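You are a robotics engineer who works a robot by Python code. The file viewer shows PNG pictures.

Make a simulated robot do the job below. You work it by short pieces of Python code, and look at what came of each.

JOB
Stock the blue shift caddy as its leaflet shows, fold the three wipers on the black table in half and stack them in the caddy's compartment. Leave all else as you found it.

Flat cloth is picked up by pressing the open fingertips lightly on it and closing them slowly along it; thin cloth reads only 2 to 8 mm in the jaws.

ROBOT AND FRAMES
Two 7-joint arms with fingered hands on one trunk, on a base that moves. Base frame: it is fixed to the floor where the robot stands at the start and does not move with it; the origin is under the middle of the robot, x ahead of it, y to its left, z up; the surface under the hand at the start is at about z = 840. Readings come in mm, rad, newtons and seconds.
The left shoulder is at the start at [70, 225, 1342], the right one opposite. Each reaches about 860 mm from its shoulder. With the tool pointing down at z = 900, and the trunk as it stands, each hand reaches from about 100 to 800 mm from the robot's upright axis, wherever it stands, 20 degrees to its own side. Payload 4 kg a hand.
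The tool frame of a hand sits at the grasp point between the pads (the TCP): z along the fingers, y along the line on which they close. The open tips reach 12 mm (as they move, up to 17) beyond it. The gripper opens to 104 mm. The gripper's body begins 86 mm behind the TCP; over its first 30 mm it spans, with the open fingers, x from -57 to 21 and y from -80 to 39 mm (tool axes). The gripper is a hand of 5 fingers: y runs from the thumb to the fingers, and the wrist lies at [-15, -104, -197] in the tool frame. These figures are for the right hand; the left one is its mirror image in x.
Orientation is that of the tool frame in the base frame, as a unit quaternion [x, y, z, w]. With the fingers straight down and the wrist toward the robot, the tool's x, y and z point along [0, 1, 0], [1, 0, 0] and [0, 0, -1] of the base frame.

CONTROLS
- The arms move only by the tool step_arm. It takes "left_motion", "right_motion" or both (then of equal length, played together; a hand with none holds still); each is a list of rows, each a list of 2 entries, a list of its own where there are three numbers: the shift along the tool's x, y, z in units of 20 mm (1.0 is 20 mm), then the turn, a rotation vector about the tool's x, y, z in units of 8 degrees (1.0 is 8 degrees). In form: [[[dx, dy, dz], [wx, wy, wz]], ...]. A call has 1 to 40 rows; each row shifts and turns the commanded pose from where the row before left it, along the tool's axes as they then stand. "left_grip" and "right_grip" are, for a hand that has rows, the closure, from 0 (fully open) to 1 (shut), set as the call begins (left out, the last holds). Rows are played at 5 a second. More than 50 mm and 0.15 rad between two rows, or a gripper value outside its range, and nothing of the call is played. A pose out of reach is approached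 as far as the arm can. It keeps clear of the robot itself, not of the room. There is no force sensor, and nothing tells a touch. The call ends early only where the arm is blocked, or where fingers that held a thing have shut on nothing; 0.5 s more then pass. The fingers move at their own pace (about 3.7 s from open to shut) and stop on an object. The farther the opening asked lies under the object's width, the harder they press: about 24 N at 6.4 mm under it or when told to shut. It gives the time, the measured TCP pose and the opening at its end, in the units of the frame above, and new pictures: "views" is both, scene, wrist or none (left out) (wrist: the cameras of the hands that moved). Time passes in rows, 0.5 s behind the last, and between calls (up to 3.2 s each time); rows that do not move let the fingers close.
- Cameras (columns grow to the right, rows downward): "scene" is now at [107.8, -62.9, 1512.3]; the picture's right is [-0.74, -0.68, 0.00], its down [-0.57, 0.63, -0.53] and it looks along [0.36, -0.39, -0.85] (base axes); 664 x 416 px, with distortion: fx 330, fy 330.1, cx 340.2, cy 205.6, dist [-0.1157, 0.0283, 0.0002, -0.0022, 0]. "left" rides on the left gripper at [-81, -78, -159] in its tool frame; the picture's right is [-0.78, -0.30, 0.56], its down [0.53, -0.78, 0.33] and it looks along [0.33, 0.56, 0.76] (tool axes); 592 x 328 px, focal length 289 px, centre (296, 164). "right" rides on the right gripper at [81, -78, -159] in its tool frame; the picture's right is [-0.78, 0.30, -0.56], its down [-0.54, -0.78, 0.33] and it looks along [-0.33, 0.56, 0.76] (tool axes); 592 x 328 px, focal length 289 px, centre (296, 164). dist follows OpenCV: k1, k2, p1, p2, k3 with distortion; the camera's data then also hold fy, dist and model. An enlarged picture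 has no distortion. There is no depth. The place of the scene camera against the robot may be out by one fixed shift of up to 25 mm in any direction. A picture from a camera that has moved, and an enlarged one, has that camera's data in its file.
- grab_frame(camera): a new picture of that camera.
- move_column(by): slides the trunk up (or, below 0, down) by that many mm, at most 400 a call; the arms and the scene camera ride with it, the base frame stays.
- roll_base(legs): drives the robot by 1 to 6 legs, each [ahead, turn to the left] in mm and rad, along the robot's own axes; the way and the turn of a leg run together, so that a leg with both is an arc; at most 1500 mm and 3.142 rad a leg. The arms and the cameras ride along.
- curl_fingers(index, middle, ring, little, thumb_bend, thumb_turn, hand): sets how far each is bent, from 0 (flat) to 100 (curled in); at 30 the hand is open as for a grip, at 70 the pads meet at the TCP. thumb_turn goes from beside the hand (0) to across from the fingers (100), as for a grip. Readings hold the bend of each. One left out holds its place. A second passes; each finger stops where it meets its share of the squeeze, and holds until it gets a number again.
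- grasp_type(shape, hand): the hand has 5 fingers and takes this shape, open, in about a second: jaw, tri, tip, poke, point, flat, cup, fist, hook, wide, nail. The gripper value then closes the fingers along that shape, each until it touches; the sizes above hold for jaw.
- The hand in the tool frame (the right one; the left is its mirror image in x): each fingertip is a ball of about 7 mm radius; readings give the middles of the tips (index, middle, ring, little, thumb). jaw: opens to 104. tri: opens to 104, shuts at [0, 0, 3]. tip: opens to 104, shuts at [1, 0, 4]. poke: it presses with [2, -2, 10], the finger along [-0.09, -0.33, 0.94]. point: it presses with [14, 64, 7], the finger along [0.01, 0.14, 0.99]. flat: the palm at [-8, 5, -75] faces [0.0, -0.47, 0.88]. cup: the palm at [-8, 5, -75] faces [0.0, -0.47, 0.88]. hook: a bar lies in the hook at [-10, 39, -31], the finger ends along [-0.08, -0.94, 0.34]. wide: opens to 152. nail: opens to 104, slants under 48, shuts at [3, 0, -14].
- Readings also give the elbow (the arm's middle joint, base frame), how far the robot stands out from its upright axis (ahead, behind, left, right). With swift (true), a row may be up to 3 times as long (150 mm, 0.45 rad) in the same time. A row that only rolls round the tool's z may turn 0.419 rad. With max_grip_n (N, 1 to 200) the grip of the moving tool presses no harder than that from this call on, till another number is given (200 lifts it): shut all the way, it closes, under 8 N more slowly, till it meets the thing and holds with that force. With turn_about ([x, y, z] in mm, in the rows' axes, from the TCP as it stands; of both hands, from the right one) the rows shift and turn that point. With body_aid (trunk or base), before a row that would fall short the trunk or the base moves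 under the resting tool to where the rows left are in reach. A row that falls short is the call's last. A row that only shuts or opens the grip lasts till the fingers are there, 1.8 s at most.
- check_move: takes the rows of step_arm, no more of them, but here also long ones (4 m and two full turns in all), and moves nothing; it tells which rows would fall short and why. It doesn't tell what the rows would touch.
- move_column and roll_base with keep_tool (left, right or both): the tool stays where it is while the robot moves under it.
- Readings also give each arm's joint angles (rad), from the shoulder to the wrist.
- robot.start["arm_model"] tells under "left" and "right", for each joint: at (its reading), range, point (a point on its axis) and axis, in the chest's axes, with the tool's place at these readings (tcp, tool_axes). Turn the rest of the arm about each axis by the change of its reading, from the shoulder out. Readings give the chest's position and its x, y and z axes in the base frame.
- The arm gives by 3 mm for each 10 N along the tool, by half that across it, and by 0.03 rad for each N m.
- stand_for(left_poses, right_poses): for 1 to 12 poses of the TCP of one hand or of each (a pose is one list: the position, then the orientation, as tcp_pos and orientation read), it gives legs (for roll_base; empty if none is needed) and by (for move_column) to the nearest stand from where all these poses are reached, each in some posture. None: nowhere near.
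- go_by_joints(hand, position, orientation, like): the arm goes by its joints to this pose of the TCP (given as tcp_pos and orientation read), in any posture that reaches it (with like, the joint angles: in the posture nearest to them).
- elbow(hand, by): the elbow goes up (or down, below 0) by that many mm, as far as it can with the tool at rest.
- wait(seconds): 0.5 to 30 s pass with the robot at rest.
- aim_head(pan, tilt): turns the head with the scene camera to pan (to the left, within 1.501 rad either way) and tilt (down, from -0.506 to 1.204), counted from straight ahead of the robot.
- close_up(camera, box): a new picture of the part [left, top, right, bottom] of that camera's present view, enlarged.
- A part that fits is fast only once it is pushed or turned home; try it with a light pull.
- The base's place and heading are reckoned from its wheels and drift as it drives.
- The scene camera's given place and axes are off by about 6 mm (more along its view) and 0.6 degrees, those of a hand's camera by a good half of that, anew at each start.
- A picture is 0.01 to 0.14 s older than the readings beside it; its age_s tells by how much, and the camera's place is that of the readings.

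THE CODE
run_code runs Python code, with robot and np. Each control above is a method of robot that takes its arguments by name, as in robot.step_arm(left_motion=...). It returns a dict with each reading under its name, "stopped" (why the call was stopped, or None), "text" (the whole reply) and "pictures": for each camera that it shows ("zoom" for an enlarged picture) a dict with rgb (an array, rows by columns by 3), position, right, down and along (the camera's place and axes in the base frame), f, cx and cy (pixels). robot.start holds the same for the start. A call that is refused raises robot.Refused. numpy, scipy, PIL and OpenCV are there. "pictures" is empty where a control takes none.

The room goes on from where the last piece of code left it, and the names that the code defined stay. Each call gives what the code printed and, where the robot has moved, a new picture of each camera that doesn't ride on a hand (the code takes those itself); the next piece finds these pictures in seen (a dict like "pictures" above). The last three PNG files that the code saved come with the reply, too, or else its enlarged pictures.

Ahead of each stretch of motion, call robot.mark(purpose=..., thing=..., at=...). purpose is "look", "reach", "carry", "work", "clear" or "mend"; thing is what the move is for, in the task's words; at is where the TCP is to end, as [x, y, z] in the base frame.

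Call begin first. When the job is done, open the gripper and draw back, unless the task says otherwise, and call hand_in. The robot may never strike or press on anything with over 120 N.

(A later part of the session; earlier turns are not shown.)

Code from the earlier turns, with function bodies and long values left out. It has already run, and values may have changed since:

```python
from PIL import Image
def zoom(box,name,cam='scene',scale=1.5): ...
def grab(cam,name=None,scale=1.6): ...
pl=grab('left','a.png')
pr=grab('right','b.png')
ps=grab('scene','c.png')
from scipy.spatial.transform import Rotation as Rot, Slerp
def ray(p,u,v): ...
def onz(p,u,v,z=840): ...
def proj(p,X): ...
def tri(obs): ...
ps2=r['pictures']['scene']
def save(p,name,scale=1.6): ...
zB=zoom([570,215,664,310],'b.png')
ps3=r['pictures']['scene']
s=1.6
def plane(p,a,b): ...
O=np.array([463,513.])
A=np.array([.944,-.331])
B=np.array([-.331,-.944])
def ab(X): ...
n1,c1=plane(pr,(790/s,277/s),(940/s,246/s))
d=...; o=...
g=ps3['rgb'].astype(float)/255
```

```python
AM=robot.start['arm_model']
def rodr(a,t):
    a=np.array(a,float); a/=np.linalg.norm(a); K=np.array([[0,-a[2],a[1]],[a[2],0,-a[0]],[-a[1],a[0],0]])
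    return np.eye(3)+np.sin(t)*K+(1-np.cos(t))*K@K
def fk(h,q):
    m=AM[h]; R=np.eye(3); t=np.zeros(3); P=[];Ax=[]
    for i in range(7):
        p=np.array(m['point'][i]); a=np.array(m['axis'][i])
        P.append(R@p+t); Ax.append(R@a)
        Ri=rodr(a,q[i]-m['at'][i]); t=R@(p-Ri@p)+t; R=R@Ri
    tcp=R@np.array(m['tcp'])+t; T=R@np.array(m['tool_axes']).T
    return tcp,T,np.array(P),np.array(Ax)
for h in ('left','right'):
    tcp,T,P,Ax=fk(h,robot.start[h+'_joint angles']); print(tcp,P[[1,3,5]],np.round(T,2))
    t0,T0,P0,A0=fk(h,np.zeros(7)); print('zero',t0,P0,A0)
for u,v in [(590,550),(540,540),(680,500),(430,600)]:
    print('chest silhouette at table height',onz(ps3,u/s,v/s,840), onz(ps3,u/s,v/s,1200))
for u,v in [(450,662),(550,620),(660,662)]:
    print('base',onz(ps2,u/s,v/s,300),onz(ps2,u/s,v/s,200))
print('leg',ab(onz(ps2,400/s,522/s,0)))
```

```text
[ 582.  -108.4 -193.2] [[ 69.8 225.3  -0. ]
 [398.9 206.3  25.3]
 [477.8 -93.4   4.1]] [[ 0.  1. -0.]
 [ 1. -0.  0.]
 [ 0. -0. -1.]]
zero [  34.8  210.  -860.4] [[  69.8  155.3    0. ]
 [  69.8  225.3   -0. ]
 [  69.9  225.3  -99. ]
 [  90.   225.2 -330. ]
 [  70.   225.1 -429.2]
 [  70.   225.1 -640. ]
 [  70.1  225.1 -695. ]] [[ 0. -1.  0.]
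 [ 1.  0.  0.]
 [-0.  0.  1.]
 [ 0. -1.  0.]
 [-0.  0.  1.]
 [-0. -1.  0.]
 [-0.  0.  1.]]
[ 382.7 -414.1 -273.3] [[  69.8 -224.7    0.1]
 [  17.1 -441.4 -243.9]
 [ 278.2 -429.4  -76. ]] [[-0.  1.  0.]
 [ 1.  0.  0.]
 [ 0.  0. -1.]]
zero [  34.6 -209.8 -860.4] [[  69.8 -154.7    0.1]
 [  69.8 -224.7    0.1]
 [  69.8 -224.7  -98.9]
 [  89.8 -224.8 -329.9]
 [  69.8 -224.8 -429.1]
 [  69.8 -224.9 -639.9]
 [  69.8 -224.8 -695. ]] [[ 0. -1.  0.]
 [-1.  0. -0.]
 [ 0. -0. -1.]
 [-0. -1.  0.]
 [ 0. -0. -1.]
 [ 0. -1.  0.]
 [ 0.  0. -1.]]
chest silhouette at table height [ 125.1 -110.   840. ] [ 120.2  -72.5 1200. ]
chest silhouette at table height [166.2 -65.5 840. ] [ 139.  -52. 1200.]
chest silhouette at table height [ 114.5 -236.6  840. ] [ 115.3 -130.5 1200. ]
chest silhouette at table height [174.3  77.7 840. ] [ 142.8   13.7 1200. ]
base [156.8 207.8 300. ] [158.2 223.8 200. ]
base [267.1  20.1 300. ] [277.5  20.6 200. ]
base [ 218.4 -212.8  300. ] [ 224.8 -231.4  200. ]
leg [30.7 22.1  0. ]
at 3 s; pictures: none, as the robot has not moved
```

```python
TH=np.arctan2(A[1],A[0])
def W(a,b,z): 
    p=O+a*A+b*B; return np.array([p[0],p[1],z])
def Rz(t): return Rot.from_euler('z',t).as_matrix()
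R0=np.array([[0,1,0],[1,0,0],[0,0,-1.]]).T
def RY(deg): return Rz(TH+np.radians(deg))@R0      # yaw against the table
def ik(h,q,pos,T,n=30):
    q=np.array(q,float); rg=np.array(AM[h]['range'])
    for i in range(n):
        tcp,Tc,P,Ax=fk(h,q)
        e=np.r_[(pos-tcp)/300,Rot.from_matrix(T@Tc.T).as_rotvec()]
        if np.linalg.norm(e)<1e-4: break
        J=np.vstack([np.cross(Ax,tcp-P).T/300,Ax.T])
        dq=J.T@np.linalg.solve(J@J.T+1e-3*np.eye(6),e); m=np.abs(dq).max()
        q=np.clip(q+dq*min(1,0.2/m),rg[:,0],rg[:,1])
    return q,np.linalg.norm(e)*300
def d_leaf(X):
    # distance of points (table frame) to the leaning leaflet
    X=np.atleast_2d(X); p0=np.array([LF['a0'],LF['z0']]); p1=np.array([LF['a1'],LF['z1']]); u=p1-p0
    t=np.clip(((X[:,[0,2]]-p0)@u)/(u@u),0,1); d=X[:,[0,2]]-(p0+t[:,None]*u)
    db=np.maximum(0,np.maximum(LF['b0']-X[:,1],X[:,1]-LF['b1']))
    return np.sqrt((d**2).sum(1)+db**2)
LF=dict(a0=24,z0=843,a1=168,z1=1120,b0=622,b1=1033)
WALLA,WALLB=595,1125
def abn(X): 
    X=np.atleast_2d(X); return np.c_[(X[:,:2]-O)@A,(X[:,:2]-O)@B,X[:,2]]
def spheres(h,q,Cp,CR):
    tcp,T,P,Ax=fk(h,q); sx=1 if h=='right' else -1; S=[]
    for t in np.linspace(0,1,6): S.append((P[1]+t*(P[3]-P[1]),72,'upper'))
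    for t in np.linspace(0.1,1,10): S.append((P[3]+t*(P[5]-P[3]),62-12*t,'fore'))
    for p,r,n in [([-15,-71,-153],42,'flange'),([-17,-40,-115],42,'palm'),([-17,0,-85],40,'palm'),([81,-78,-159],22,'cam'),([90,-92,-178],25,'cam'),([40,-85,-170],15,'cam'),([0,-40,-10],10,'thumb'),([0,-55,-60],20,'thumb'),([-17,40,-10],10,'fing'),([-45,40,-30],12,'fing'),([8,40,-40],12,'fing')]:
        S.append((tcp+T@(np.array(p)*[sx,1,1]),r,n))
    return np.array([Cp+CR@s_[0] for s_ in S]),np.array([s_[1] for s_ in S]),[s_[2] for s_ in S]
def clear(h,q,Cp,CR):
    X,r,n=spheres(h,q,Cp,CR); Y=abn(X)
    d=d_leaf(Y)-r; w=np.minimum(WALLA-Y[:,0],WALLB-Y[:,1])-r
    return (round(d.min()),n[d.argmin()]),(round(w.min()),n[w.argmin()]),Y[5].round()
def stance(a,b,psi,z): return W(a,b,z),Rz(TH+np.radians(psi))
def simpath(h,q,poses,Cp,CR,verbose=True):
    tcp,T,_,_=fk(h,q); p0=Cp+CR@tcp; T0=CR@T
    for name,p1,T1 in poses:
        sl=Slerp([0,1],Rot.from_matrix([T0,T1])); worst=(999,'');ww=(999,'')
        for t in np.linspace(0,1,12)[1:]:
            q,e=ik(h,q,CR.T@(p0+t*(p1-p0)-Cp),CR.T@sl(t).as_matrix())
            c=clear(h,q,Cp,CR); worst=min(worst,c[0]); ww=min(ww,c[1])
        if verbose: print(name,'err %.0f'%e,'end',c,'path',worst,ww,np.round(q,2).tolist())
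        p0,T0=p1,T1
    return q
qL=robot.start['left_joint angles']; qR=robot.start['right_joint angles']
print(clear('right',qR,np.array([0,0,1342.]),np.eye(3)),clear('left',qL,np.array([0,0,1342.]),np.eye(3)))
for st in [(-205,615,-15,1342),(-205,615,0,1342),(-267,637,-15,1342)]:
    print(st); Cp,CR=stance(*st)
    simpath('left',qL,[('pre',W(354,475,1150),RY(-60)),('red',W(354,475,860),RY(-90)),('up',W(330,520,930),RY(-90)),('peg1',W(293,720,930),RY(-90)),('peg1',W(293,720,865),RY(-90)),('up',W(293,720,930),RY(-90)),('bar1',W(530,560,855),RY(0)),('up',W(450,650,930),RY(-60)),('barpeg',W(295,790,865),RY(-90))],Cp,CR)
```

```text
((-6, 'thumb'), (4, 'upper'), array([-105., 1049., 1098.])) ((124, 'thumb'), (225, 'fing'), array([  41.,  311., 1367.]))
(-205, 615, -15, 1342)
pre err 93 end ((222, 'thumb'), (170, 'fing'), array([ 111.,  145., 1343.])) path (122, 'thumb') (170, 'fing') [1.57, 1.28, -1.56, 1.93, -1.46, 0.95, -3.0]
red err 444 end ((246, 'cam'), (132, 'palm'), array([ 130.,  258., 1140.])) path (203, 'cam') (132, 'palm') [0.62, 0.72, -0.76, 1.13, -1.56, 1.12, -3.0]
up err 337 end ((164, 'cam'), (174, 'palm'), array([ 131.,  224., 1173.])) path (164, 'cam') (136, 'palm') [0.68, 0.86, -0.91, 1.52, -1.58, 1.06, -3.0]
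peg1 err 158 end ((31, 'cam'), (234, 'fore'), array([ 232.,  346., 1255.])) path (31, 'cam') (180, 'palm') [1.29, 0.52, -1.83, 1.53, -1.58, 0.55, -3.0]
peg1 err 204 end ((46, 'cam'), (229, 'palm'), array([ 218.,  361., 1207.])) path (29, 'cam') (229, 'palm') [1.12, 0.46, -1.77, 1.36, -1.57, 0.52, -3.0]
up err 157 end ((31, 'cam'), (234, 'fore'), array([ 232.,  346., 1256.])) path (29, 'cam') (230, 'palm') [1.29, 0.52, -1.84, 1.53, -1.57, 0.54, -3.0]
bar1 err 0 end ((169, 'fore'), (13, 'fing'), array([ 221.,  373., 1210.])) path (28, 'cam') (13, 'fing') [1.14, 0.43, -1.76, 0.88, -2.38, 0.68, -1.88]
up err 101 end ((153, 'cam'), (74, 'fing'), array([ 229.,  336., 1254.])) path (145, 'cam') (16, 'fing') [1.28, 0.55, -1.76, 1.18, -1.56, 0.52, -3.0]
barpeg err 197 end ((47, 'cam'), (228, 'palm'), array([ 218.,  426., 1197.])) path (47, 'cam') (88, 'fing') [1.12, 0.26, -1.74, 1.18, -1.57, 0.55, -3.0]
(-205, 615, 0, 1342)
pre err 109 end ((220, 'thumb'), (170, 'fing'), array([  99.,  159., 1316.])) path (155, 'thumb') (160, 'fing') [1.44, 0.83, -1.38, 1.7, -1.51, 1.05, -3.0]
red err 507 end ((237, 'fore'), (122, 'palm'), array([ 128.,  312., 1158.])) path (209, 'cam') (122, 'palm') [0.93, 0.29, -0.98, 0.64, -1.55, 1.19, -3.0]
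up err 371 end ((176, 'cam'), (168, 'palm'), array([ 112.,  255., 1169.])) path (176, 'cam') (126, 'palm') [0.93, 0.48, -1.11, 1.22, -1.57, 1.14, -3.0]
peg1 err 242 end ((59, 'cam'), (225, 'palm'), array([ 163.,  361., 1202.])) path (59, 'cam') (174, 'palm') [1.13, 0.15, -1.57, 1.21, -1.57, 0.81, -3.0]
peg1 err 301 end ((71, 'fore'), (217, 'palm'), array([ 145.,  389., 1166.])) path (58, 'cam') (217, 'palm') [1.01, 0.06, -1.52, 0.99, -1.57, 0.78, -3.0]
up err 242 end ((59, 'cam'), (225, 'palm'), array([ 163.,  361., 1203.])) path (58, 'cam') (218, 'palm') [1.13, 0.15, -1.57, 1.21, -1.57, 0.81, -3.0]
bar1 err 14 end ((81, 'fore'), (24, 'fing'), array([ 144.,  478., 1188.])) path (56, 'cam') (24, 'fing') [1.09, -0.21, -2.02, 0.05, -1.63, 0.5, -2.57]
up err 220 end ((148, 'fore'), (73, 'fing'), array([ 170.,  388., 1214.])) path (91, 'fore') (17, 'fing') [1.17, 0.07, -1.45, 0.7, -1.55, 0.74, -3.0]
barpeg err 329 end ((19, 'fore'), (211, 'palm'), array([ 135.,  473., 1170.])) path (19, 'fore') (86, 'fing') [1.0, -0.19, -1.46, 0.66, -1.57, 0.81, -3.0]
(-267, 637, -15, 1342)
pre err 154 end ((214, 'thumb'), (169, 'fing'), array([  75.,  189., 1318.])) path (69, 'thumb') (169, 'fing') [1.37, 1.17, -1.29, 1.65, -1.42, 1.07, -3.0]
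red err 588 end ((176, 'upper'), (106, 'cam'), array([ 143.,  383., 1183.])) path (176, 'upper') (106, 'cam') [0.97, 0.43, -0.72, 0.27, -1.57, 1.27, -3.0]
up err 407 end ((189, 'cam'), (162, 'palm'), array([  97.,  291., 1166.])) path (184, 'upper') (111, 'cam') [0.78, 0.71, -0.79, 1.15, -1.57, 1.22, -3.0]
peg1 err 262 end ((67, 'cam'), (222, 'palm'), array([ 147.,  371., 1195.])) path (67, 'cam') (168, 'palm') [1.05, 0.49, -1.36, 1.27, -1.58, 0.86, -3.0]
peg1 err 318 end ((66, 'fore'), (214, 'palm'), array([ 133.,  398., 1162.])) path (66, 'cam') (214, 'palm') [0.94, 0.4, -1.31, 1.06, -1.57, 0.82, -3.0]
up err 262 end ((67, 'cam'), (222, 'palm'), array([ 148.,  371., 1197.])) path (66, 'cam') (215, 'palm') [1.05, 0.49, -1.37, 1.27, -1.57, 0.86, -3.0]
bar1 err 5 end ((79, 'fore'), (17, 'fing'), array([ 151.,  485., 1195.])) path (66, 'cam') (17, 'fing') [1.12, 0.15, -1.85, 0.18, -1.69, 0.48, -2.57]
up err 245 end ((137, 'fore'), (72, 'fing'), array([ 160.,  405., 1210.])) path (99, 'fore') (16, 'fing') [1.11, 0.4, -1.26, 0.73, -1.55, 0.79, -3.0]
barpeg err 320 end ((20, 'fore'), (212, 'palm'), array([ 136.,  469., 1165.])) path (20, 'fore') (85, 'palm') [0.98, 0.19, -1.32, 0.84, -1.57, 0.81, -3.0]
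at 3 s; pictures: none, as the robot has not moved
```

```python
q=np.array(qL); qLn=q.copy(); qLn[4]+=np.pi; qLn[5]*=-1; qLn[6]+=np.pi
print(fk('left',qLn)[0],np.round(qLn,2).tolist())
for st in [(-205,615,-15,1342),(-205,615,-25,1342),(-205,615,-15,1400),(-267,637,-25,1342)]:
    print(st); Cp,CR=stance(*st)
    simpath('left',qLn,[('pre',W(330,480,1080),RY(-60)),('red',W(354,475,860),RY(-80)),('up',W(330,520,930),RY(-80)),('peg1',W(293,720,930),RY(-80)),('peg1',W(293,720,865),RY(-80)),('up',W(293,720,930),RY(-80)),('mid',W(330,540,960),RY(-60)),('green',W(115,585,855),RY(-20)),('mid',W(330,500,960),RY(-40)),('bar1',W(530,560,855),RY(0)),('up',W(450,650,930),RY(-60)),('barpeg',W(295,790,865),RY(-90))],Cp,CR)
```

```text
[ 582.1 -108.5 -193.3] [1.65, 0.0, -1.66, 1.39, 1.03, -1.4, 1.46]
(-205, 615, -15, 1342)
pre err 0 end ((191, 'cam'), (194, 'fing'), array([ 106.,  142., 1343.])) path (110, 'thumb') (193, 'fing') [1.63, 1.3, -1.85, 2.01, 1.55, -0.72, -0.1]
red err 0 end ((223, 'cam'), (177, 'fing'), array([ 159.,  209., 1241.])) path (177, 'cam') (177, 'fing') [1.07, 0.97, -1.75, 1.39, 2.13, -0.53, -1.21]
up err 0 end ((159, 'cam'), (201, 'fing'), array([ 167.,  202., 1288.])) path (159, 'cam') (180, 'fing') [1.32, 1.01, -1.91, 1.67, 1.87, -0.49, -0.79]
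peg1 err 0 end ((-1, 'cam'), (239, 'fing'), array([ 239.,  349., 1280.])) path (-1, 'cam') (205, 'fing') [1.39, 0.51, -2.0, 1.62, 1.28, -0.43, 0.12]
peg1 err 0 end ((29, 'cam'), (239, 'fing'), array([ 232.,  368., 1242.])) path (2, 'cam') (239, 'fing') [1.27, 0.45, -2.03, 1.46, 1.27, -0.32, 0.06]
up err 0 end ((-1, 'cam'), (239, 'fing'), array([ 239.,  349., 1280.])) path (-1, 'cam') (239, 'fing') [1.39, 0.51, -2.0, 1.62, 1.28, -0.43, 0.12]
mid err 0 end ((99, 'cam'), (194, 'fing'), array([ 170.,  201., 1310.])) path (-1, 'cam') (194, 'fing') [1.45, 1.02, -2.01, 1.86, 1.14, -0.44, 0.27]
green err 0 end ((25, 'palm'), (415, 'fing'), array([ 108.,  247., 1128.])) path (25, 'palm') (213, 'fing') [0.58, 0.76, -1.76, 2.19, -0.2, -1.4, 1.66]
mid err 0 end ((93, 'cam'), (193, 'fing'), array([ 133.,  169., 1286.])) path (29, 'cam') (193, 'fing') [1.22, 1.15, -1.76, 1.98, 0.73, -0.63, 0.79]
bar1 err 0 end ((168, 'fore'), (13, 'fing'), array([ 214.,  369., 1196.])) path (87, 'cam') (13, 'fing') [1.08, 0.43, -1.61, 0.88, 0.69, -0.73, 1.19]
up err 0 end ((134, 'cam'), (74, 'fing'), array([ 226.,  333., 1247.])) path (134, 'cam') (16, 'fing') [1.25, 0.56, -1.71, 1.19, 1.54, -0.55, -0.19]
barpeg err 0 end ((43, 'cam'), (235, 'fore'), array([ 218.,  422., 1196.])) path (43, 'cam') (88, 'fing') [1.11, 0.28, -1.75, 1.2, 1.56, -0.54, -0.49]
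(-205, 615, -25, 1342)
pre err 0 end ((191, 'cam'), (194, 'fing'), array([ 100.,  144., 1337.])) path (75, 'thumb') (148, 'cam') [1.66, 1.61, -1.88, 2.12, 1.53, -0.74, -0.13]
red err 0 end ((223, 'cam'), (177, 'fing'), array([ 188.,  218., 1273.])) path (177, 'cam') (177, 'fing') [1.09, 1.2, -1.88, 1.51, 2.35, -0.4, -1.37]
up err 0 end ((159, 'cam'), (201, 'fing'), array([ 189.,  210., 1317.])) path (159, 'cam') (180, 'fing') [1.44, 1.25, -2.12, 1.79, 1.94, -0.37, -0.83]
peg1 err 0 end ((-1, 'cam'), (239, 'fing'), array([ 269.,  353., 1293.])) path (-1, 'cam') (205, 'fing') [1.41, 0.75, -2.06, 1.77, 1.04, -0.4, 0.38]
peg1 err 0 end ((29, 'cam'), (239, 'fing'), array([ 264.,  370., 1252.])) path (2, 'cam') (239, 'fing') [1.26, 0.69, -2.04, 1.62, 0.94, -0.31, 0.39]
up err 0 end ((-1, 'cam'), (239, 'fing'), array([ 269.,  353., 1293.])) path (-1, 'cam') (239, 'fing') [1.41, 0.75, -2.06, 1.77, 1.04, -0.4, 0.38]
mid err 0 end ((99, 'cam'), (194, 'fing'), array([ 182.,  203., 1322.])) path (-1, 'cam') (194, 'fing') [1.48, 1.29, -2.09, 1.98, 1.01, -0.4, 0.38]
green err 0 end ((25, 'palm'), (354, 'upper'), array([ 169.,  279., 1150.])) path (25, 'palm') (213, 'fing') [0.61, 0.86, -1.88, 2.25, -0.25, -1.48, 1.88]
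mid err 0 end ((93, 'cam'), (193, 'fing'), array([ 149.,  176., 1312.])) path (29, 'cam') (193, 'fing') [1.22, 1.41, -1.84, 2.08, 0.6, -0.57, 0.94]
bar1 err 0 end ((186, 'fore'), (13, 'fing'), array([ 248.,  353., 1220.])) path (87, 'cam') (13, 'fing') [1.09, 0.72, -1.71, 1.12, 0.64, -0.73, 1.42]
up err 0 end ((134, 'cam'), (74, 'fing'), array([ 264.,  337., 1296.])) path (134, 'cam') (16, 'fing') [1.42, 0.8, -2.02, 1.39, 1.56, -0.35, 0.0]
barpeg err 0 end ((43, 'cam'), (235, 'fore'), array([ 270.,  439., 1247.])) path (43, 'cam') (88, 'fing') [1.28, 0.48, -2.04, 1.4, 1.54, -0.31, -0.22]
(-205, 615, -15, 1400)
pre err 0 end ((191, 'cam'), (194, 'fing'), array([ 119.,  151., 1395.])) path (122, 'thumb') (193, 'fing') [1.6, 1.24, -2.0, 1.95, 1.47, -0.55, -0.08]
red err 0 end ((223, 'cam'), (177, 'fing'), array([ 158.,  234., 1260.])) path (177, 'cam') (177, 'fing') [0.92, 0.86, -1.67, 1.19, 2.23, -0.52, -1.4]
up err 0 end ((159, 'cam'), (201, 'fing'), array([ 175.,  221., 1316.])) path (159, 'cam') (180, 'fing') [1.2, 0.93, -1.92, 1.53, 1.99, -0.4, -0.96]
peg1 err 0 end ((-1, 'cam'), (239, 'fing'), array([ 242.,  383., 1328.])) path (-1, 'cam') (205, 'fing') [1.37, 0.41, -2.18, 1.48, 1.27, -0.23, 0.18]
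peg1 err 0 end ((29, 'cam'), (239, 'fing'), array([ 234.,  417., 1295.])) path (1, 'cam') (239, 'fing') [1.28, 0.29, -2.3, 1.27, 1.49, -0.08, -0.02]
up err 0 end ((-1, 'cam'), (239, 'fing'), array([ 242.,  383., 1329.])) path (-1, 'cam') (239, 'fing') [1.38, 0.4, -2.19, 1.48, 1.27, -0.23, 0.18]
mid err 0 end ((99, 'cam'), (194, 'fing'), array([ 183.,  221., 1347.])) path (-1, 'cam') (194, 'fing') [1.36, 0.94, -2.08, 1.74, 0.99, -0.3, 0.4]
green err 0 end ((25, 'palm'), (415, 'fing'), array([  66.,  246., 1156.])) path (25, 'palm') (213, 'fing') [0.38, 0.72, -1.6, 1.99, -0.3, -1.24, 1.61]
mid err 0 end ((93, 'cam'), (193, 'fing'), array([ 134.,  181., 1308.])) path (29, 'cam') (193, 'fing') [1.02, 1.08, -1.67, 1.85, 0.59, -0.56, 0.83]
bar1 err 0 end ((140, 'fore'), (13, 'fing'), array([ 196.,  416., 1217.])) path (87, 'cam') (13, 'fing') [0.96, 0.28, -1.49, 0.55, 0.66, -0.57, 1.07]
up err 0 end ((134, 'cam'), (74, 'fing'), array([ 214.,  353., 1262.])) path (134, 'cam') (16, 'fing') [1.09, 0.49, -1.61, 1.03, 1.56, -0.51, -0.35]
barpeg err 0 end ((43, 'cam'), (235, 'fore'), array([ 191.,  441., 1211.])) path (43, 'cam') (88, 'fing') [0.96, 0.2, -1.65, 0.99, 1.6, -0.54, -0.72]
(-267, 637, -25, 1342)
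pre err 0 end ((191, 'cam'), (194, 'fing'), array([  63.,  180., 1339.])) path (29, 'thumb') (128, 'cam') [1.63, 1.52, -1.84, 1.87, 1.74, -0.76, -0.37]
red err 0 end ((223, 'cam'), (177, 'fing'), array([ 140.,  261., 1258.])) path (177, 'cam') (177, 'fing') [1.06, 1.11, -1.78, 1.22, 2.49, -0.6, -1.54]
up err 0 end ((159, 'cam'), (201, 'fing'), array([ 136.,  244., 1303.])) path (159, 'cam') (180, 'fing') [1.33, 1.21, -1.94, 1.54, 2.21, -0.53, -1.14]
peg1 err 0 end ((-1, 'cam'), (239, 'fing'), array([ 215.,  395., 1334.])) path (-1, 'cam') (205, 'fing') [1.59, 0.69, -2.31, 1.59, 1.78, -0.2, -0.26]
peg1 err 0 end ((29, 'cam'), (239, 'fing'), array([ 211.,  405., 1277.])) path (1, 'cam') (239, 'fing') [1.38, 0.65, -2.2, 1.43, 1.83, -0.18, -0.42]
up err 0 end ((-1, 'cam'), (239, 'fing'), array([ 215.,  395., 1334.])) path (-1, 'cam') (239, 'fing') [1.59, 0.69, -2.31, 1.59, 1.78, -0.2, -0.26]
mid err 0 end ((99, 'cam'), (194, 'fing'), array([ 152.,  260., 1367.])) path (-1, 'cam') (194, 'fing') [1.85, 1.13, -2.56, 1.75, 1.7, -0.18, -0.17]
green err 0 end ((25, 'palm'), (397, 'upper'), array([ 126.,  281., 1197.])) path (25, 'palm') (213, 'fing') [0.79, 0.98, -1.94, 2.2, -0.15, -1.28, 1.9]
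mid err 0 end ((93, 'cam'), (193, 'fing'), array([ 104.,  210., 1323.])) path (29, 'cam') (193, 'fing') [1.46, 1.36, -2.05, 1.86, 0.9, -0.44, 0.67]
bar1 err 0 end ((139, 'fore'), (13, 'fing'), array([ 198.,  423., 1224.])) path (87, 'cam') (13, 'fing') [1.17, 0.58, -1.87, 0.72, 1.03, -0.52, 1.12]
up err 0 end ((134, 'cam'), (74, 'fing'), array([ 197.,  369., 1258.])) path (134, 'cam') (16, 'fing') [1.24, 0.77, -1.71, 1.08, 1.84, -0.53, -0.49]
barpeg err 0 end ((43, 'cam'), (235, 'fore'), array([ 195.,  440., 1213.])) path (43, 'cam') (88, 'fing') [1.13, 0.53, -1.74, 1.2, 1.79, -0.51, -0.7]
at 3 s; pictures: none, as the robot has not moved
```

```python
def swivel_to(h,q,dz):
    q=np.array(q,float); tcp,T,P,Ax=fk(h,q); z1=P[3,2]+dz
    for i in range(300):
        t,Tc,P,Ax=fk(h,q); J=np.vstack([np.cross(Ax,t-P).T/300,Ax.T]); n=np.linalg.svd(J)[2][-1]
        g=(fk(h,q+1e-4*n)[2][3,2]-P[3,2])/1e-4
        if abs(z1-P[3,2])<1 or abs(g)<8: break
        q,_=ik(h,q+n*np.sign(g*(z1-P[3,2]))*0.01,tcp,T)
    return q
C0=np.array([0,0,1342.]); 
for tgt,yw in [(W(290,860,1190),20),(W(290,880,1200),19)]:
  q1=simpath('right',qR,[('park',tgt,RY(yw))],C0,np.eye(3))
  for dz in (0,-30,-60):
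    q=swivel_to('right',q1,dz); print('dz',dz,clear('right',q,C0,np.eye(3)))
    for t in np.linspace(0,1,9)[1:]:
        Cp,CR=stance(-267+64*t,637-2*t,19.3-34.3*t,1342)
        q,e=ik('right',q,CR.T@(tgt-Cp),CR.T@RY(yw))
    print('   after',clear('right',q,Cp,CR),np.round(q,2).tolist())
```

```text
park err 0 end ((80, 'upper'), (-13, 'upper'), array([  30., 1066., 1177.])) path (6, 'thumb') (-14, 'upper') [0.29, 0.99, 0.26, 2.16, 1.04, -1.74, 0.35]
dz 0 ((80, 'upper'), (-13, 'upper'), array([  30., 1066., 1177.]))
   after ((87, 'upper'), (-8, 'upper'), array([  22., 1061., 1179.])) [0.95, 0.43, -0.6, 1.94, 0.88, -1.73, 0.32]
dz -30 ((52, 'upper'), (20, 'upper'), array([  43., 1033., 1147.]))
   after ((73, 'upper'), (14, 'upper'), array([  26., 1039., 1162.])) [0.9, 0.36, -0.51, 1.94, 0.81, -1.8, 0.25]
dz -60 ((25, 'upper'), (67, 'upper'), array([  59.,  986., 1120.]))
   after ((58, 'upper'), (48, 'upper'), array([  32., 1005., 1142.])) [0.84, 0.24, -0.4, 1.94, 0.7, -1.89, 0.15]
park err 0 end ((92, 'upper'), (-23, 'upper'), array([  23., 1076., 1185.])) path (6, 'thumb') (-23, 'upper') [0.25, 1.02, 0.33, 2.14, 1.08, -1.74, 0.33]
dz 0 ((92, 'upper'), (-23, 'upper'), array([  23., 1076., 1185.]))
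   after ((100, 'upper'), (-22, 'upper'), array([  17., 1075., 1190.])) [0.98, 0.48, -0.59, 1.93, 0.93, -1.72, 0.31]
dz -30 ((60, 'upper'), (9, 'upper'), array([  38., 1044., 1156.]))
   after ((83, 'upper'), (-1, 'upper'), array([  23., 1054., 1172.])) [0.93, 0.4, -0.5, 1.93, 0.86, -1.8, 0.25]
dz -60 ((32, 'upper'), (51, 'upper'), array([  56., 1002., 1130.]))
   after ((65, 'upper'), (30, 'upper'), array([  30., 1023., 1152.])) [0.87, 0.3, -0.39, 1.93, 0.75, -1.89, 0.16]
at 3 s; pictures: none, as the robot has not moved
```

```python
ST=dict(robot.start)
def upd(r):
    for k,v in r.items():
        if k not in('pictures','text'): ST[k]=v
    if r.get('stopped'): print('STOPPED:',r['stopped'])
    return r
def pose(h): return np.array(ST[h+'_tcp_pos'],float),Rot.from_quat(ST[h+'_orientation']).as_matrix()
def chest(): return np.array(ST['chest position'],float),np.array(ST['chest axes']).T
def yawof(T): 
    return (np.degrees(np.arctan2(T[1,1],T[0,1])-TH)+180)%360-180
def show(h):
    p,T=pose(h); Cp,CR=chest()
    print(h,'abz',ab(p),'yaw %.1f'%yawof(T),'tilt %.1f'%np.degrees(np.arccos(min(1,-T[2,2]))),'w',ST[h+'_gripper_width'],'q',np.round(ST[h+'_joint angles'],2).tolist(),clear(h,ST[h+'_joint angles'],Cp,CR),'chest z',Cp[2])
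def dense(p0,T0,wps,step=35,rstep=0.13,blend=0):
    # wps: list of (pos,T[,step]); gives the poses of the rows
    out=[]
    for w in wps:
        p1,T1=np.array(w[0],float),w[1]; st=w[2] if len(w)>2 else step
        ang=Rot.from_matrix(T0.T@T1).magnitude()
        n=int(max(1,np.ceil(np.linalg.norm(p1-p0)/st-1e-6),np.ceil(ang/rstep-1e-6)))
        sl=Slerp([0,1],Rot.from_matrix([T0,T1]))
        for i in range(1,n+1): out.append((p0+(p1-p0)*i/n,sl(i/n).as_matrix()))
        p0,T0=p1,T1
    return out
def torows(p0,T0,ps_):
    rows=[]
    for p,T in ps_:
        rows.append([(T0.T@(p-p0)/20).tolist(),(np.degrees(Rot.from_matrix(T0.T@T).as_rotvec())/8).tolist()]); p0,T0=p,T
    return rows
def predict(h,ps_):
    Cp,CR=chest(); q=np.array(ST[h+'_joint angles']); worst=(999,'');ww=(999,''); em=0
    for p,T in ps_:
        q,e=ik(h,q,CR.T@(p-Cp),CR.T@T); c=clear(h,q,Cp,CR); worst=min(worst,c[0]); ww=min(ww,c[1]); em=max(em,e)
    print('predict',h,len(ps_),'rows; leaflet',worst,'wall',ww,'err %.0f'%em,'elbow',c[2],np.round(q,2).tolist())
    return worst[0],ww[0],em
def go(h,wps,grip=None,step=35,dry=False,hold=0,minc=-5,**kw):
    p0,T0=pose(h); ps_=dense(p0,T0,wps,step); ps_+= [ps_[-1]]*hold
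    c=predict(h,ps_); rows=torows(p0,T0,ps_)
    if dry:
        print(robot.check_move(**{h+'_motion':rows})['text']); return
    if min(c[0],c[1])<minc: raise RuntimeError('too close')
    a={h+'_motion':rows}
    if grip is not None: a[h+'_grip']=grip
    r=upd(robot.step_arm(**a,**kw)); show(h); return r
def mark(purpose,thing,at): robot.mark(purpose=purpose,thing=thing,at=[float(x) for x in at])
tgt=W(290,870,1190)
mark('clear','the leaflet: right arm out of its way and off the wall',tgt)
r=upd(robot.elbow(hand='right',by=-45)); show('right')
go('right',[(W(262,895,1110),RY(19)),(tgt,RY(19))],minc=-10)
pr2=grab('right','a.png')
```

```text
right abz [ 231.9  902.4 1068. ] yaw 19.3 tilt 0.1 w 103.7 q [-0.12, 0.49, 0.63, 2.29, 0.76, -1.71, -0.08] ((-5, 'thumb'), (63, 'upper'), array([ -89.,  990., 1057.])) chest z 1341.6
predict right 5 rows; leaflet (20, 'thumb') wall (48, 'upper') err 0 elbow [  51. 1004. 1126.] [0.39, 0.73, 0.36, 2.15, 0.85, -1.97, 0.17]
STOPPED: stopped in row 5 (right hand): the arm was blocked; the commanded pose is now the measured one
right abz [ 278.2  880.1 1155.6] yaw 18.8 tilt 0.3 w 103.7 q [0.11, 0.89, 0.41, 2.2, 0.96, -1.73, 0.26] ((75, 'thumb'), (-7, 'upper'), array([  -3., 1060., 1143.])) chest z 1342.3
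at 6 s; pictures: scene, a.png
```

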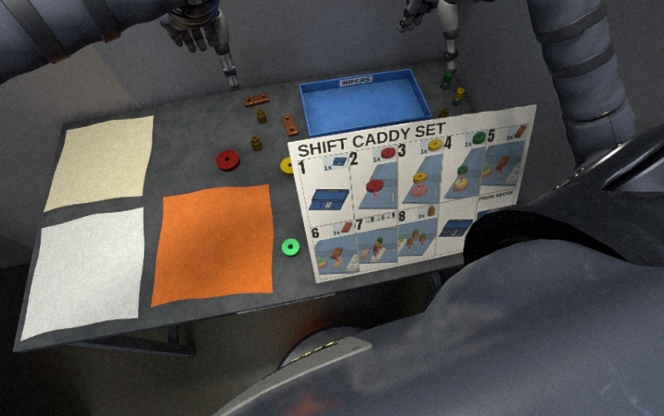

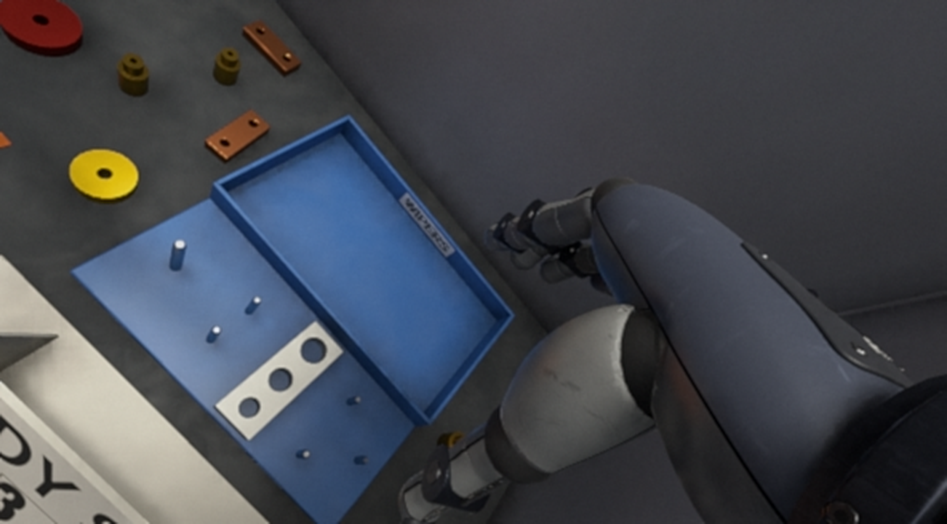

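```python
print({k:v for k,v in ST.items() if k not in('pictures','arm_model','text')})
ps4=grab('scene')
d=np.abs(ps4['rgb'].astype(float)-ps3['rgb'].astype(float)).mean(2)
Image.fromarray(np.clip(d*4,0,255).astype('uint8')).resize((1328,832)).save('a.png')
zr3=zoom([0,130,260,328],'b.png','right')
zs4=zoom([400,45,500,125],'c.png')
```

```text
{'stopped': 'stopped in row 5 (right hand): the arm was blocked; the commanded pose is now the measured one', 'time_s': 5.6, 'left_tcp_pos': [583.3, -108.5, 1148.1], 'left_orientation': [0.707, 0.707, 0.0, 0.0], 'left_gripper_width': 103.5, 'left_shape': 'jaw', 'left_bend': [30.0, 30.0, 30.0, 30.0, 30.0, 97.0], 'left_fingertips': [[-5.7, 58.0, 3.3], [10.9, 58.6, 3.7], [28.1, 59.8, 0.5], [42.7, 57.2, -18.8], [-0.2, -58.7, 1.7]], 'left_joint angles': [1.653, 0.002, -1.665, 1.386, -2.117, 1.393, -1.681], 'left_elbow': [399.0, 206.0, 1367.0], 'right_tcp_pos': [434.3, -409.2, 1155.6], 'right_orientation': [0.71, 0.704, -0.002, -0.001], 'right_gripper_width': 103.7, 'right_shape': 'jaw', 'right_bend': [30.0, 30.0, 30.0, 30.0, 30.0, 97.0], 'right_fingertips': [[5.2, 58.0, 3.6], [-11.7, 58.3, 4.2], [-28.1, 59.2, -0.5], [-43.0, 56.4, -18.8], [-0.1, -58.5, 1.6]], 'right_joint angles': [0.106, 0.888, 0.407, 2.197, 0.963, -1.726, 0.264], 'right_elbow': [110.0, -486.0, 1143.0], 'trunk travel left (down, up)': [-837.0, 103.0], 'robot x, y, heading': [-1.4, 0.1, -0.003], 'stands out': [660.0, 270.0, 310.0, 560.0], 'chest position': [0.3, 0.1, 1342.3], 'chest axes': [[1.0, 0.0001, -0.0003], [-0.0001, 1.0, -0.0001], [0.0003, 0.0001, 1.0]], 'head pan, tilt': [-0.55, 1.101], "right joints allow a turn about the tool's z of": [1.047, -3.491], 'stopped in row 5 (right hand)': 'the arm was blocked; the commanded pose is now the measured one'}
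at 6 s; pictures: a.png, b.png, c.png
```

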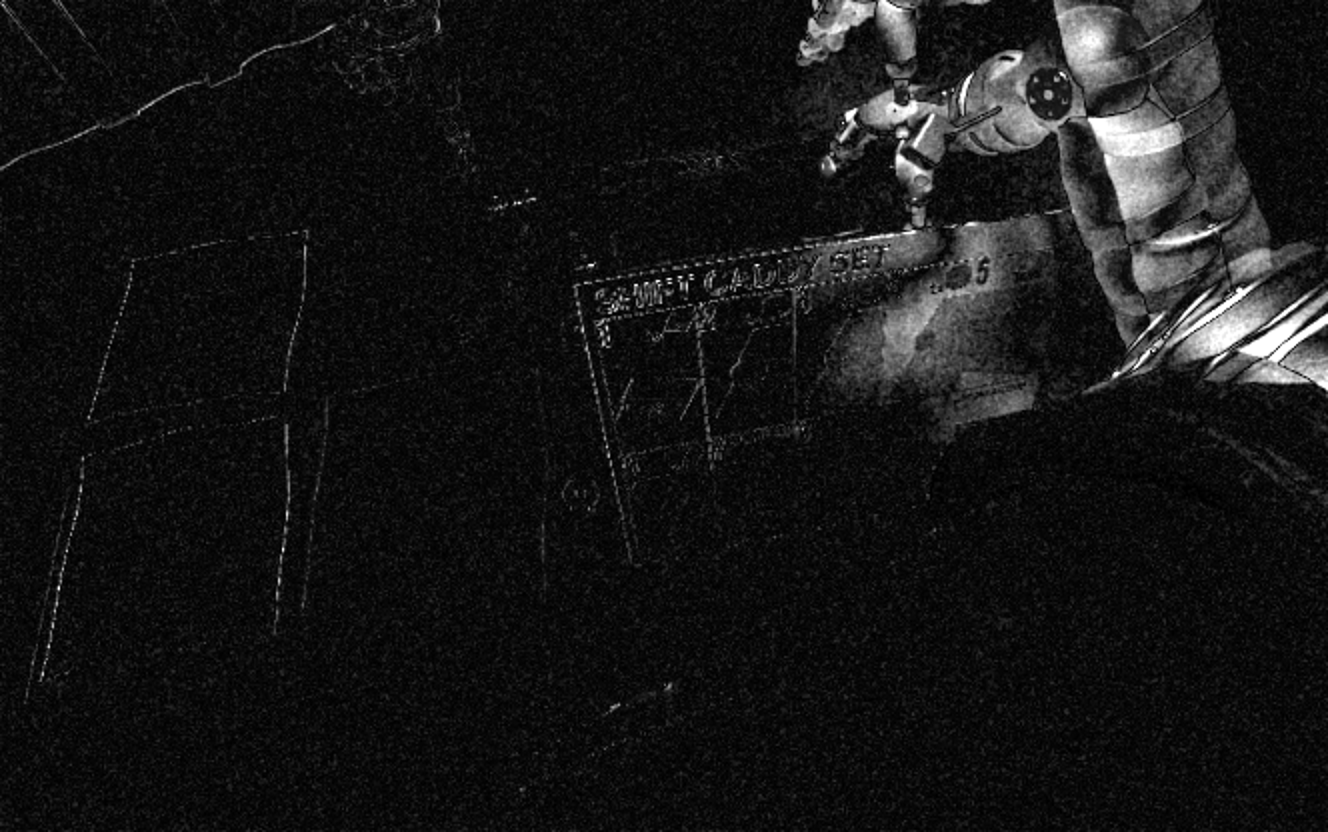

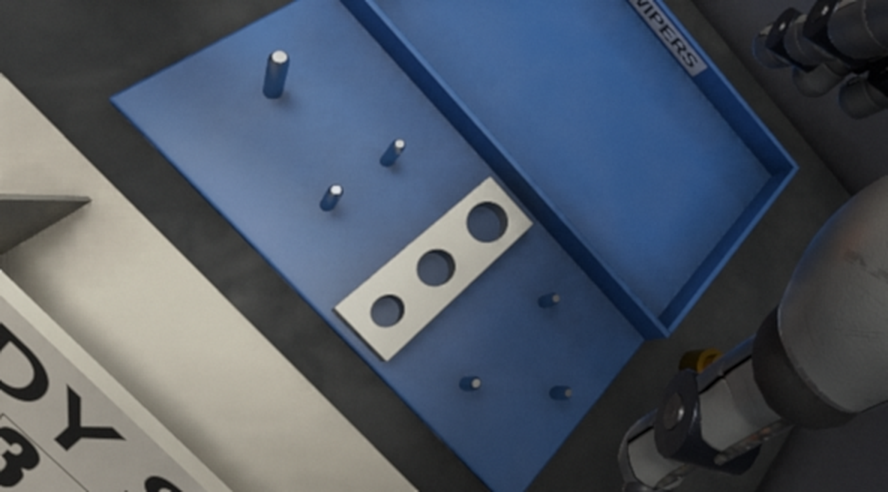

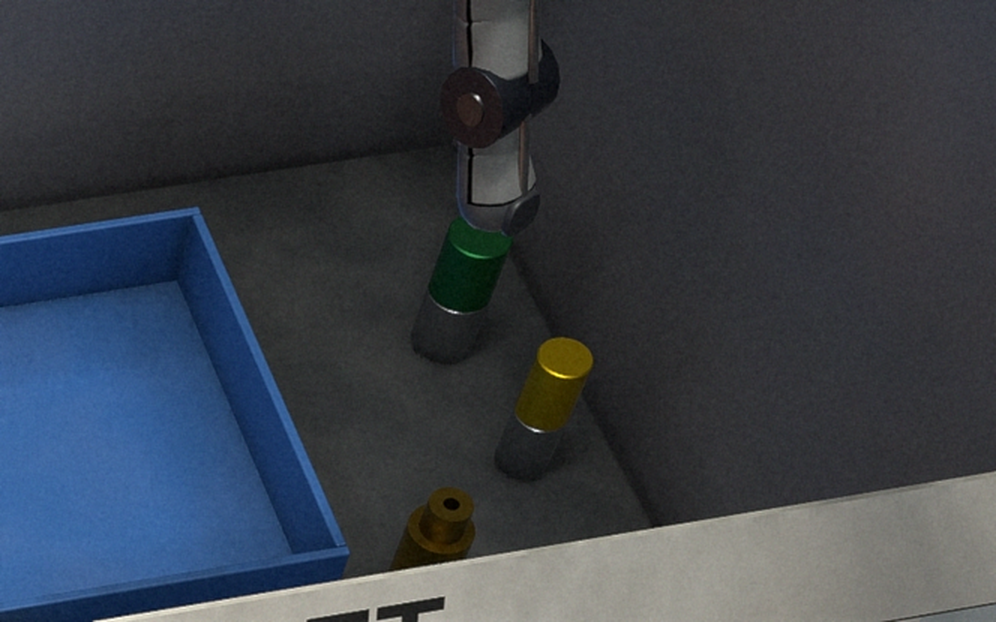

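```python
WALLB=1135
def clear2(h,q,Cp,CR):
    X,r,n=spheres(h,q,Cp,CR)
    tcp,T,P,Ax=fk(h,q); sx=1 if h=='right' else -1
    ex=[[0,-62,3],[6,64,3],[-28,64,3],[-48,62,-19],[10,65,-40],[-48,60,-50]]
    X=np.vstack([X]+[Cp+CR@(tcp+T@(np.array(p)*[sx,1,1])) for p in ex]); r=np.r_[r,[10]*6]; n=n+['tip']*6
    Y=abn(X); d=d_leaf(Y)-r; w=np.minimum(WALLA-Y[:,0],WALLB-Y[:,1])-r
    tb=np.sqrt(np.maximum(0,-Y[:,0])**2+np.maximum(0,Y[:,2]-845)**2)-r
    Z=(X-Cp)@CR; body=np.sqrt(np.maximum(0,np.abs(Z[:,0])-120)**2+np.maximum(0,np.abs(Z[:,1])-140)**2+np.maximum(0,Z[:,2]-250)**2)-r; body[:6]=999
    return np.array([d.min(),w.min(),tb.min(),body.min()])
def jpath(h,qs,Cp,CR):
    for qa,qb in zip(qs[:-1],qs[1:]):
        qa=np.array(qa);qb=np.array(qb); ts=np.linspace(0,1,21)
        C=np.array([clear2(h,qa+t*(qb-qa),Cp,CR) for t in ts]); Pp=np.array([fk(h,qa+t*(qb-qa))[0] for t in ts])
        u=Pp[-1]-Pp[0]; u/=np.linalg.norm(u); dev=np.linalg.norm((Pp-Pp[0])-np.outer((Pp-Pp[0])@u,u),axis=1).max()
        print('leaf,wall,table,body',C.min(0),'at',ts[C.argmin(0)],'end',C[-1],'dev %.0f'%dev,'sink %.0f'%(min(Pp[0,2],Pp[-1,2])-Pp[:,2].min()),'tcp',ab(Cp+CR@Pp[-1]),'tilt',np.round(fk(h,qb)[1][:,2],2).tolist())
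q0=ST['right_joint angles']; C1=np.array([0,0,1432.])
for P1 in ([-0.45,0.3,0.2,2.4,0.4,-1.65,0.1],[-0.3,0.25,0.1,2.4,0.3,-1.7,0.1],[-0.5,0.3,0.1,2.4,0.3,-1.5,0.1]):
    jpath('right',[q0,P1,[-0.85,0.22,0.0,1.6,0.2,-0.7,0.0]],C1,np.eye(3))
print()
jpath('right',[q0,[-0.85,0.22,0.0,1.6,0.2,-0.7,0.0]],C1,np.eye(3))
for t in np.linspace(0,1,6):
    Cp,CR=stance(-267,637,19-79*t,1432); print(clear2('right',[-0.85,0.22,0.0,1.6,0.2,-0.7,0.0],Cp,CR))
Cp,CR=stance(-187,776,-60,1432); print(clear2('right',[-0.85,0.22,0.0,1.6,0.2,-0.7,0.0],Cp,CR))
z=zoom([230,240,370,328],'a.png','right')
```

```text
leaf,wall,table,body [-28.7   3.1 142.2 116.3] at [0.8 0.  1.  1. ] end [ -9.7 101.3 142.2 116.3] dev 31 sink 0 tcp [  87.2  810.1 1022.3] tilt [-0.33, 0.04, -0.94]
leaf,wall,table,body [-31.7  92.7 -15.6  29.4] at [0.4 1.  0.8 1. ] end [96.7 92.7 60.1 29.4] dev 54 sink 0 tcp [-159.7  903.7  742.2] tilt [-0.56, -0.02, -0.83]
leaf,wall,table,body [-24.6   3.1 168.5  97.2] at [1. 0. 1. 1.] end [-19.4 132.5 168.5  97.2] dev 30 sink 0 tcp [ 120.5  770.3 1043.2] tilt [-0.25, 0.02, -0.97]
leaf,wall,table,body [-38.   92.7 -19.4  26.3] at [0.2 1.  0.8 0.8] end [96.7 92.7 60.1 29.4] dev 63 sink 0 tcp [-159.7  903.7  742.2] tilt [-0.56, -0.02, -0.83]
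leaf,wall,table,body [-33.7   3.1 134.2  95.3] at [0.8 0.  1.  1. ] end [ -8.1  98.3 134.2  95.3] dev 36 sink 0 tcp [  87.4  790.3 1008.6] tilt [-0.25, -0.0, -0.97]
leaf,wall,table,body [-26.4  92.7 -12.8  28.9] at [0.4 1.  0.8 0.8] end [96.7 92.7 60.1 29.4] dev 49 sink 0 tcp [-159.7  903.7  742.2] tilt [-0.56, -0.02, -0.83]

leaf,wall,table,body [-38.3   3.1 -36.8  29.4] at [0.6 0.  0.9 1. ] end [96.7 92.7 60.1 29.4] dev 137 sink 0 tcp [-159.7  903.7  742.2] tilt [-0.56, -0.02, -0.83]
[98.1 93.1 61.7 29.4]
[175.1 120.2 146.7  29.4]
[258.7 142.3 229.9  29.4]
[340.7 150.6 309.5  29.4]
[388.  184.5 364.2  29.4]
[427.5 241.2 403.6  29.4]
[349.7 102.1 326.   29.4]
at 6 s; pictures: a.png
```

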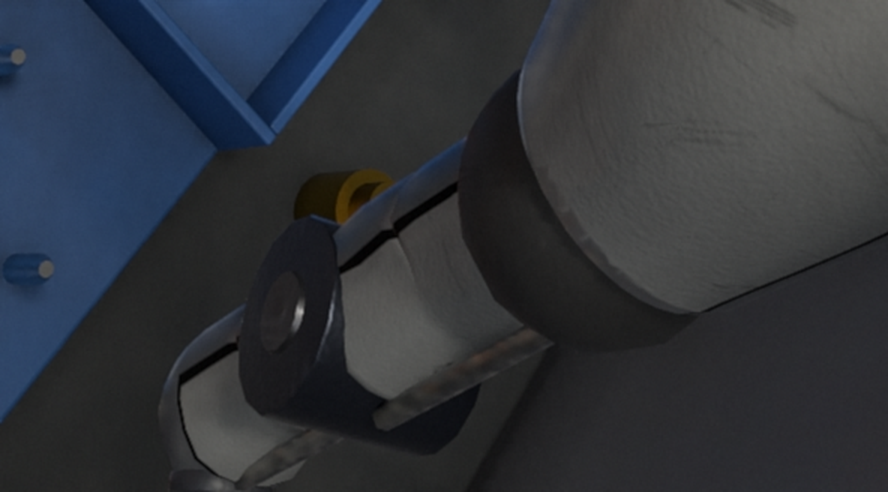

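```python
from scipy.optimize import minimize
qH=np.array([-0.6,0.25,0.0,1.2,0.2,-0.55,0.0])
q0=np.array(q0); rg=np.array(AM['right']['range'])
def score(qv,verbose=False):
    C=[clear2('right',q0+t*(qv-q0),C1,np.eye(3))+[0,60*(1-t)**2,0,0] for t in np.linspace(0.1,1,7)]
    C+=[clear2('right',qv,*stance(-267,637,19-79*t,1432)) for t in np.linspace(0.15,1,6)]
    Cp,CR=stance(-267,637,-60,1432)
    C+=[clear2('right',qv+t*(qH-qv),Cp,CR) for t in np.linspace(0.15,0.9,5)]
    C=np.array(C)+[0,0,0,30]
    if verbose: print(C)
    return np.log(np.exp(-C/10).sum())*10+3*np.abs(qv-q0).sum()
res=minimize(score,np.array([-0.1,0.3,0.3,2.3,0.5,-1.2,0.1]),method='L-BFGS-B',bounds=[(a+0.2,b-0.15) for a,b in rg],options=dict(maxiter=25,eps=1e-3))
qT=res.x; print(np.round(qT,2).tolist()); score(qT,True)
jpath('right',[q0,qT],C1,np.eye(3)); jpath('right',[qT,qH],*stance(-267,637,-60,1432))
print(clear2('right',qH,*stance(-187,776,-60,1432)))
```

```text
[-0.93, 0.58, -1.91, 2.05, 2.08, -1.75, 1.94]
[[ 38.5  54.  261.5 276.3]
 [ -6.4  41.4 138.9 139.2]
 [ 70.1  30.  165.6  18. ]
 [177.5  20.  215.5 -10. ]
 [302.6  11.8 319.8 -20. ]
 [344.6   6.2 391.6  18.7]
 [357.5   3.7 442.5  68.8]
 [388.   18.9 496.   68.8]
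 [427.8  56.8 541.   68.8]
 [471.8 114.8 574.2  68.8]
 [517.1 189.9 602.3  68.8]
 [560.8 220.3 628.7  68.8]
 [599.8 252.7 623.5  68.8]
 [546.3 252.7 504.9  65.4]
 [394.3 252.7 360.   12.1]
 [327.7 252.7 305.2 -20. ]
 [336.8 252.7 313.2 -10. ]
 [390.4 251.8 366.3  49.1]]
leaf,wall,table,body [-25.4   3.1 122.6 -50. ] at [0.2 0.  0.3 0.7] end [357.5   3.7 442.5  38.8] dev 372 sink 202 tcp [-415.6  841.6 1533.8] tilt [0.59, 0.05, 0.81]
leaf,wall,table,body [325.6 186.2 302.5 -51.2] at [0.6 1.  0.6 0.5] end [436.9 186.2 412.9  71.5] dev 344 sink 0 tcp [-542.9  848.1  670.5] tilt [-0.55, -0.06, -0.83]
[357.   47.1 332.9  71.5]
at 6 s; pictures: none, as the robot has not moved
```

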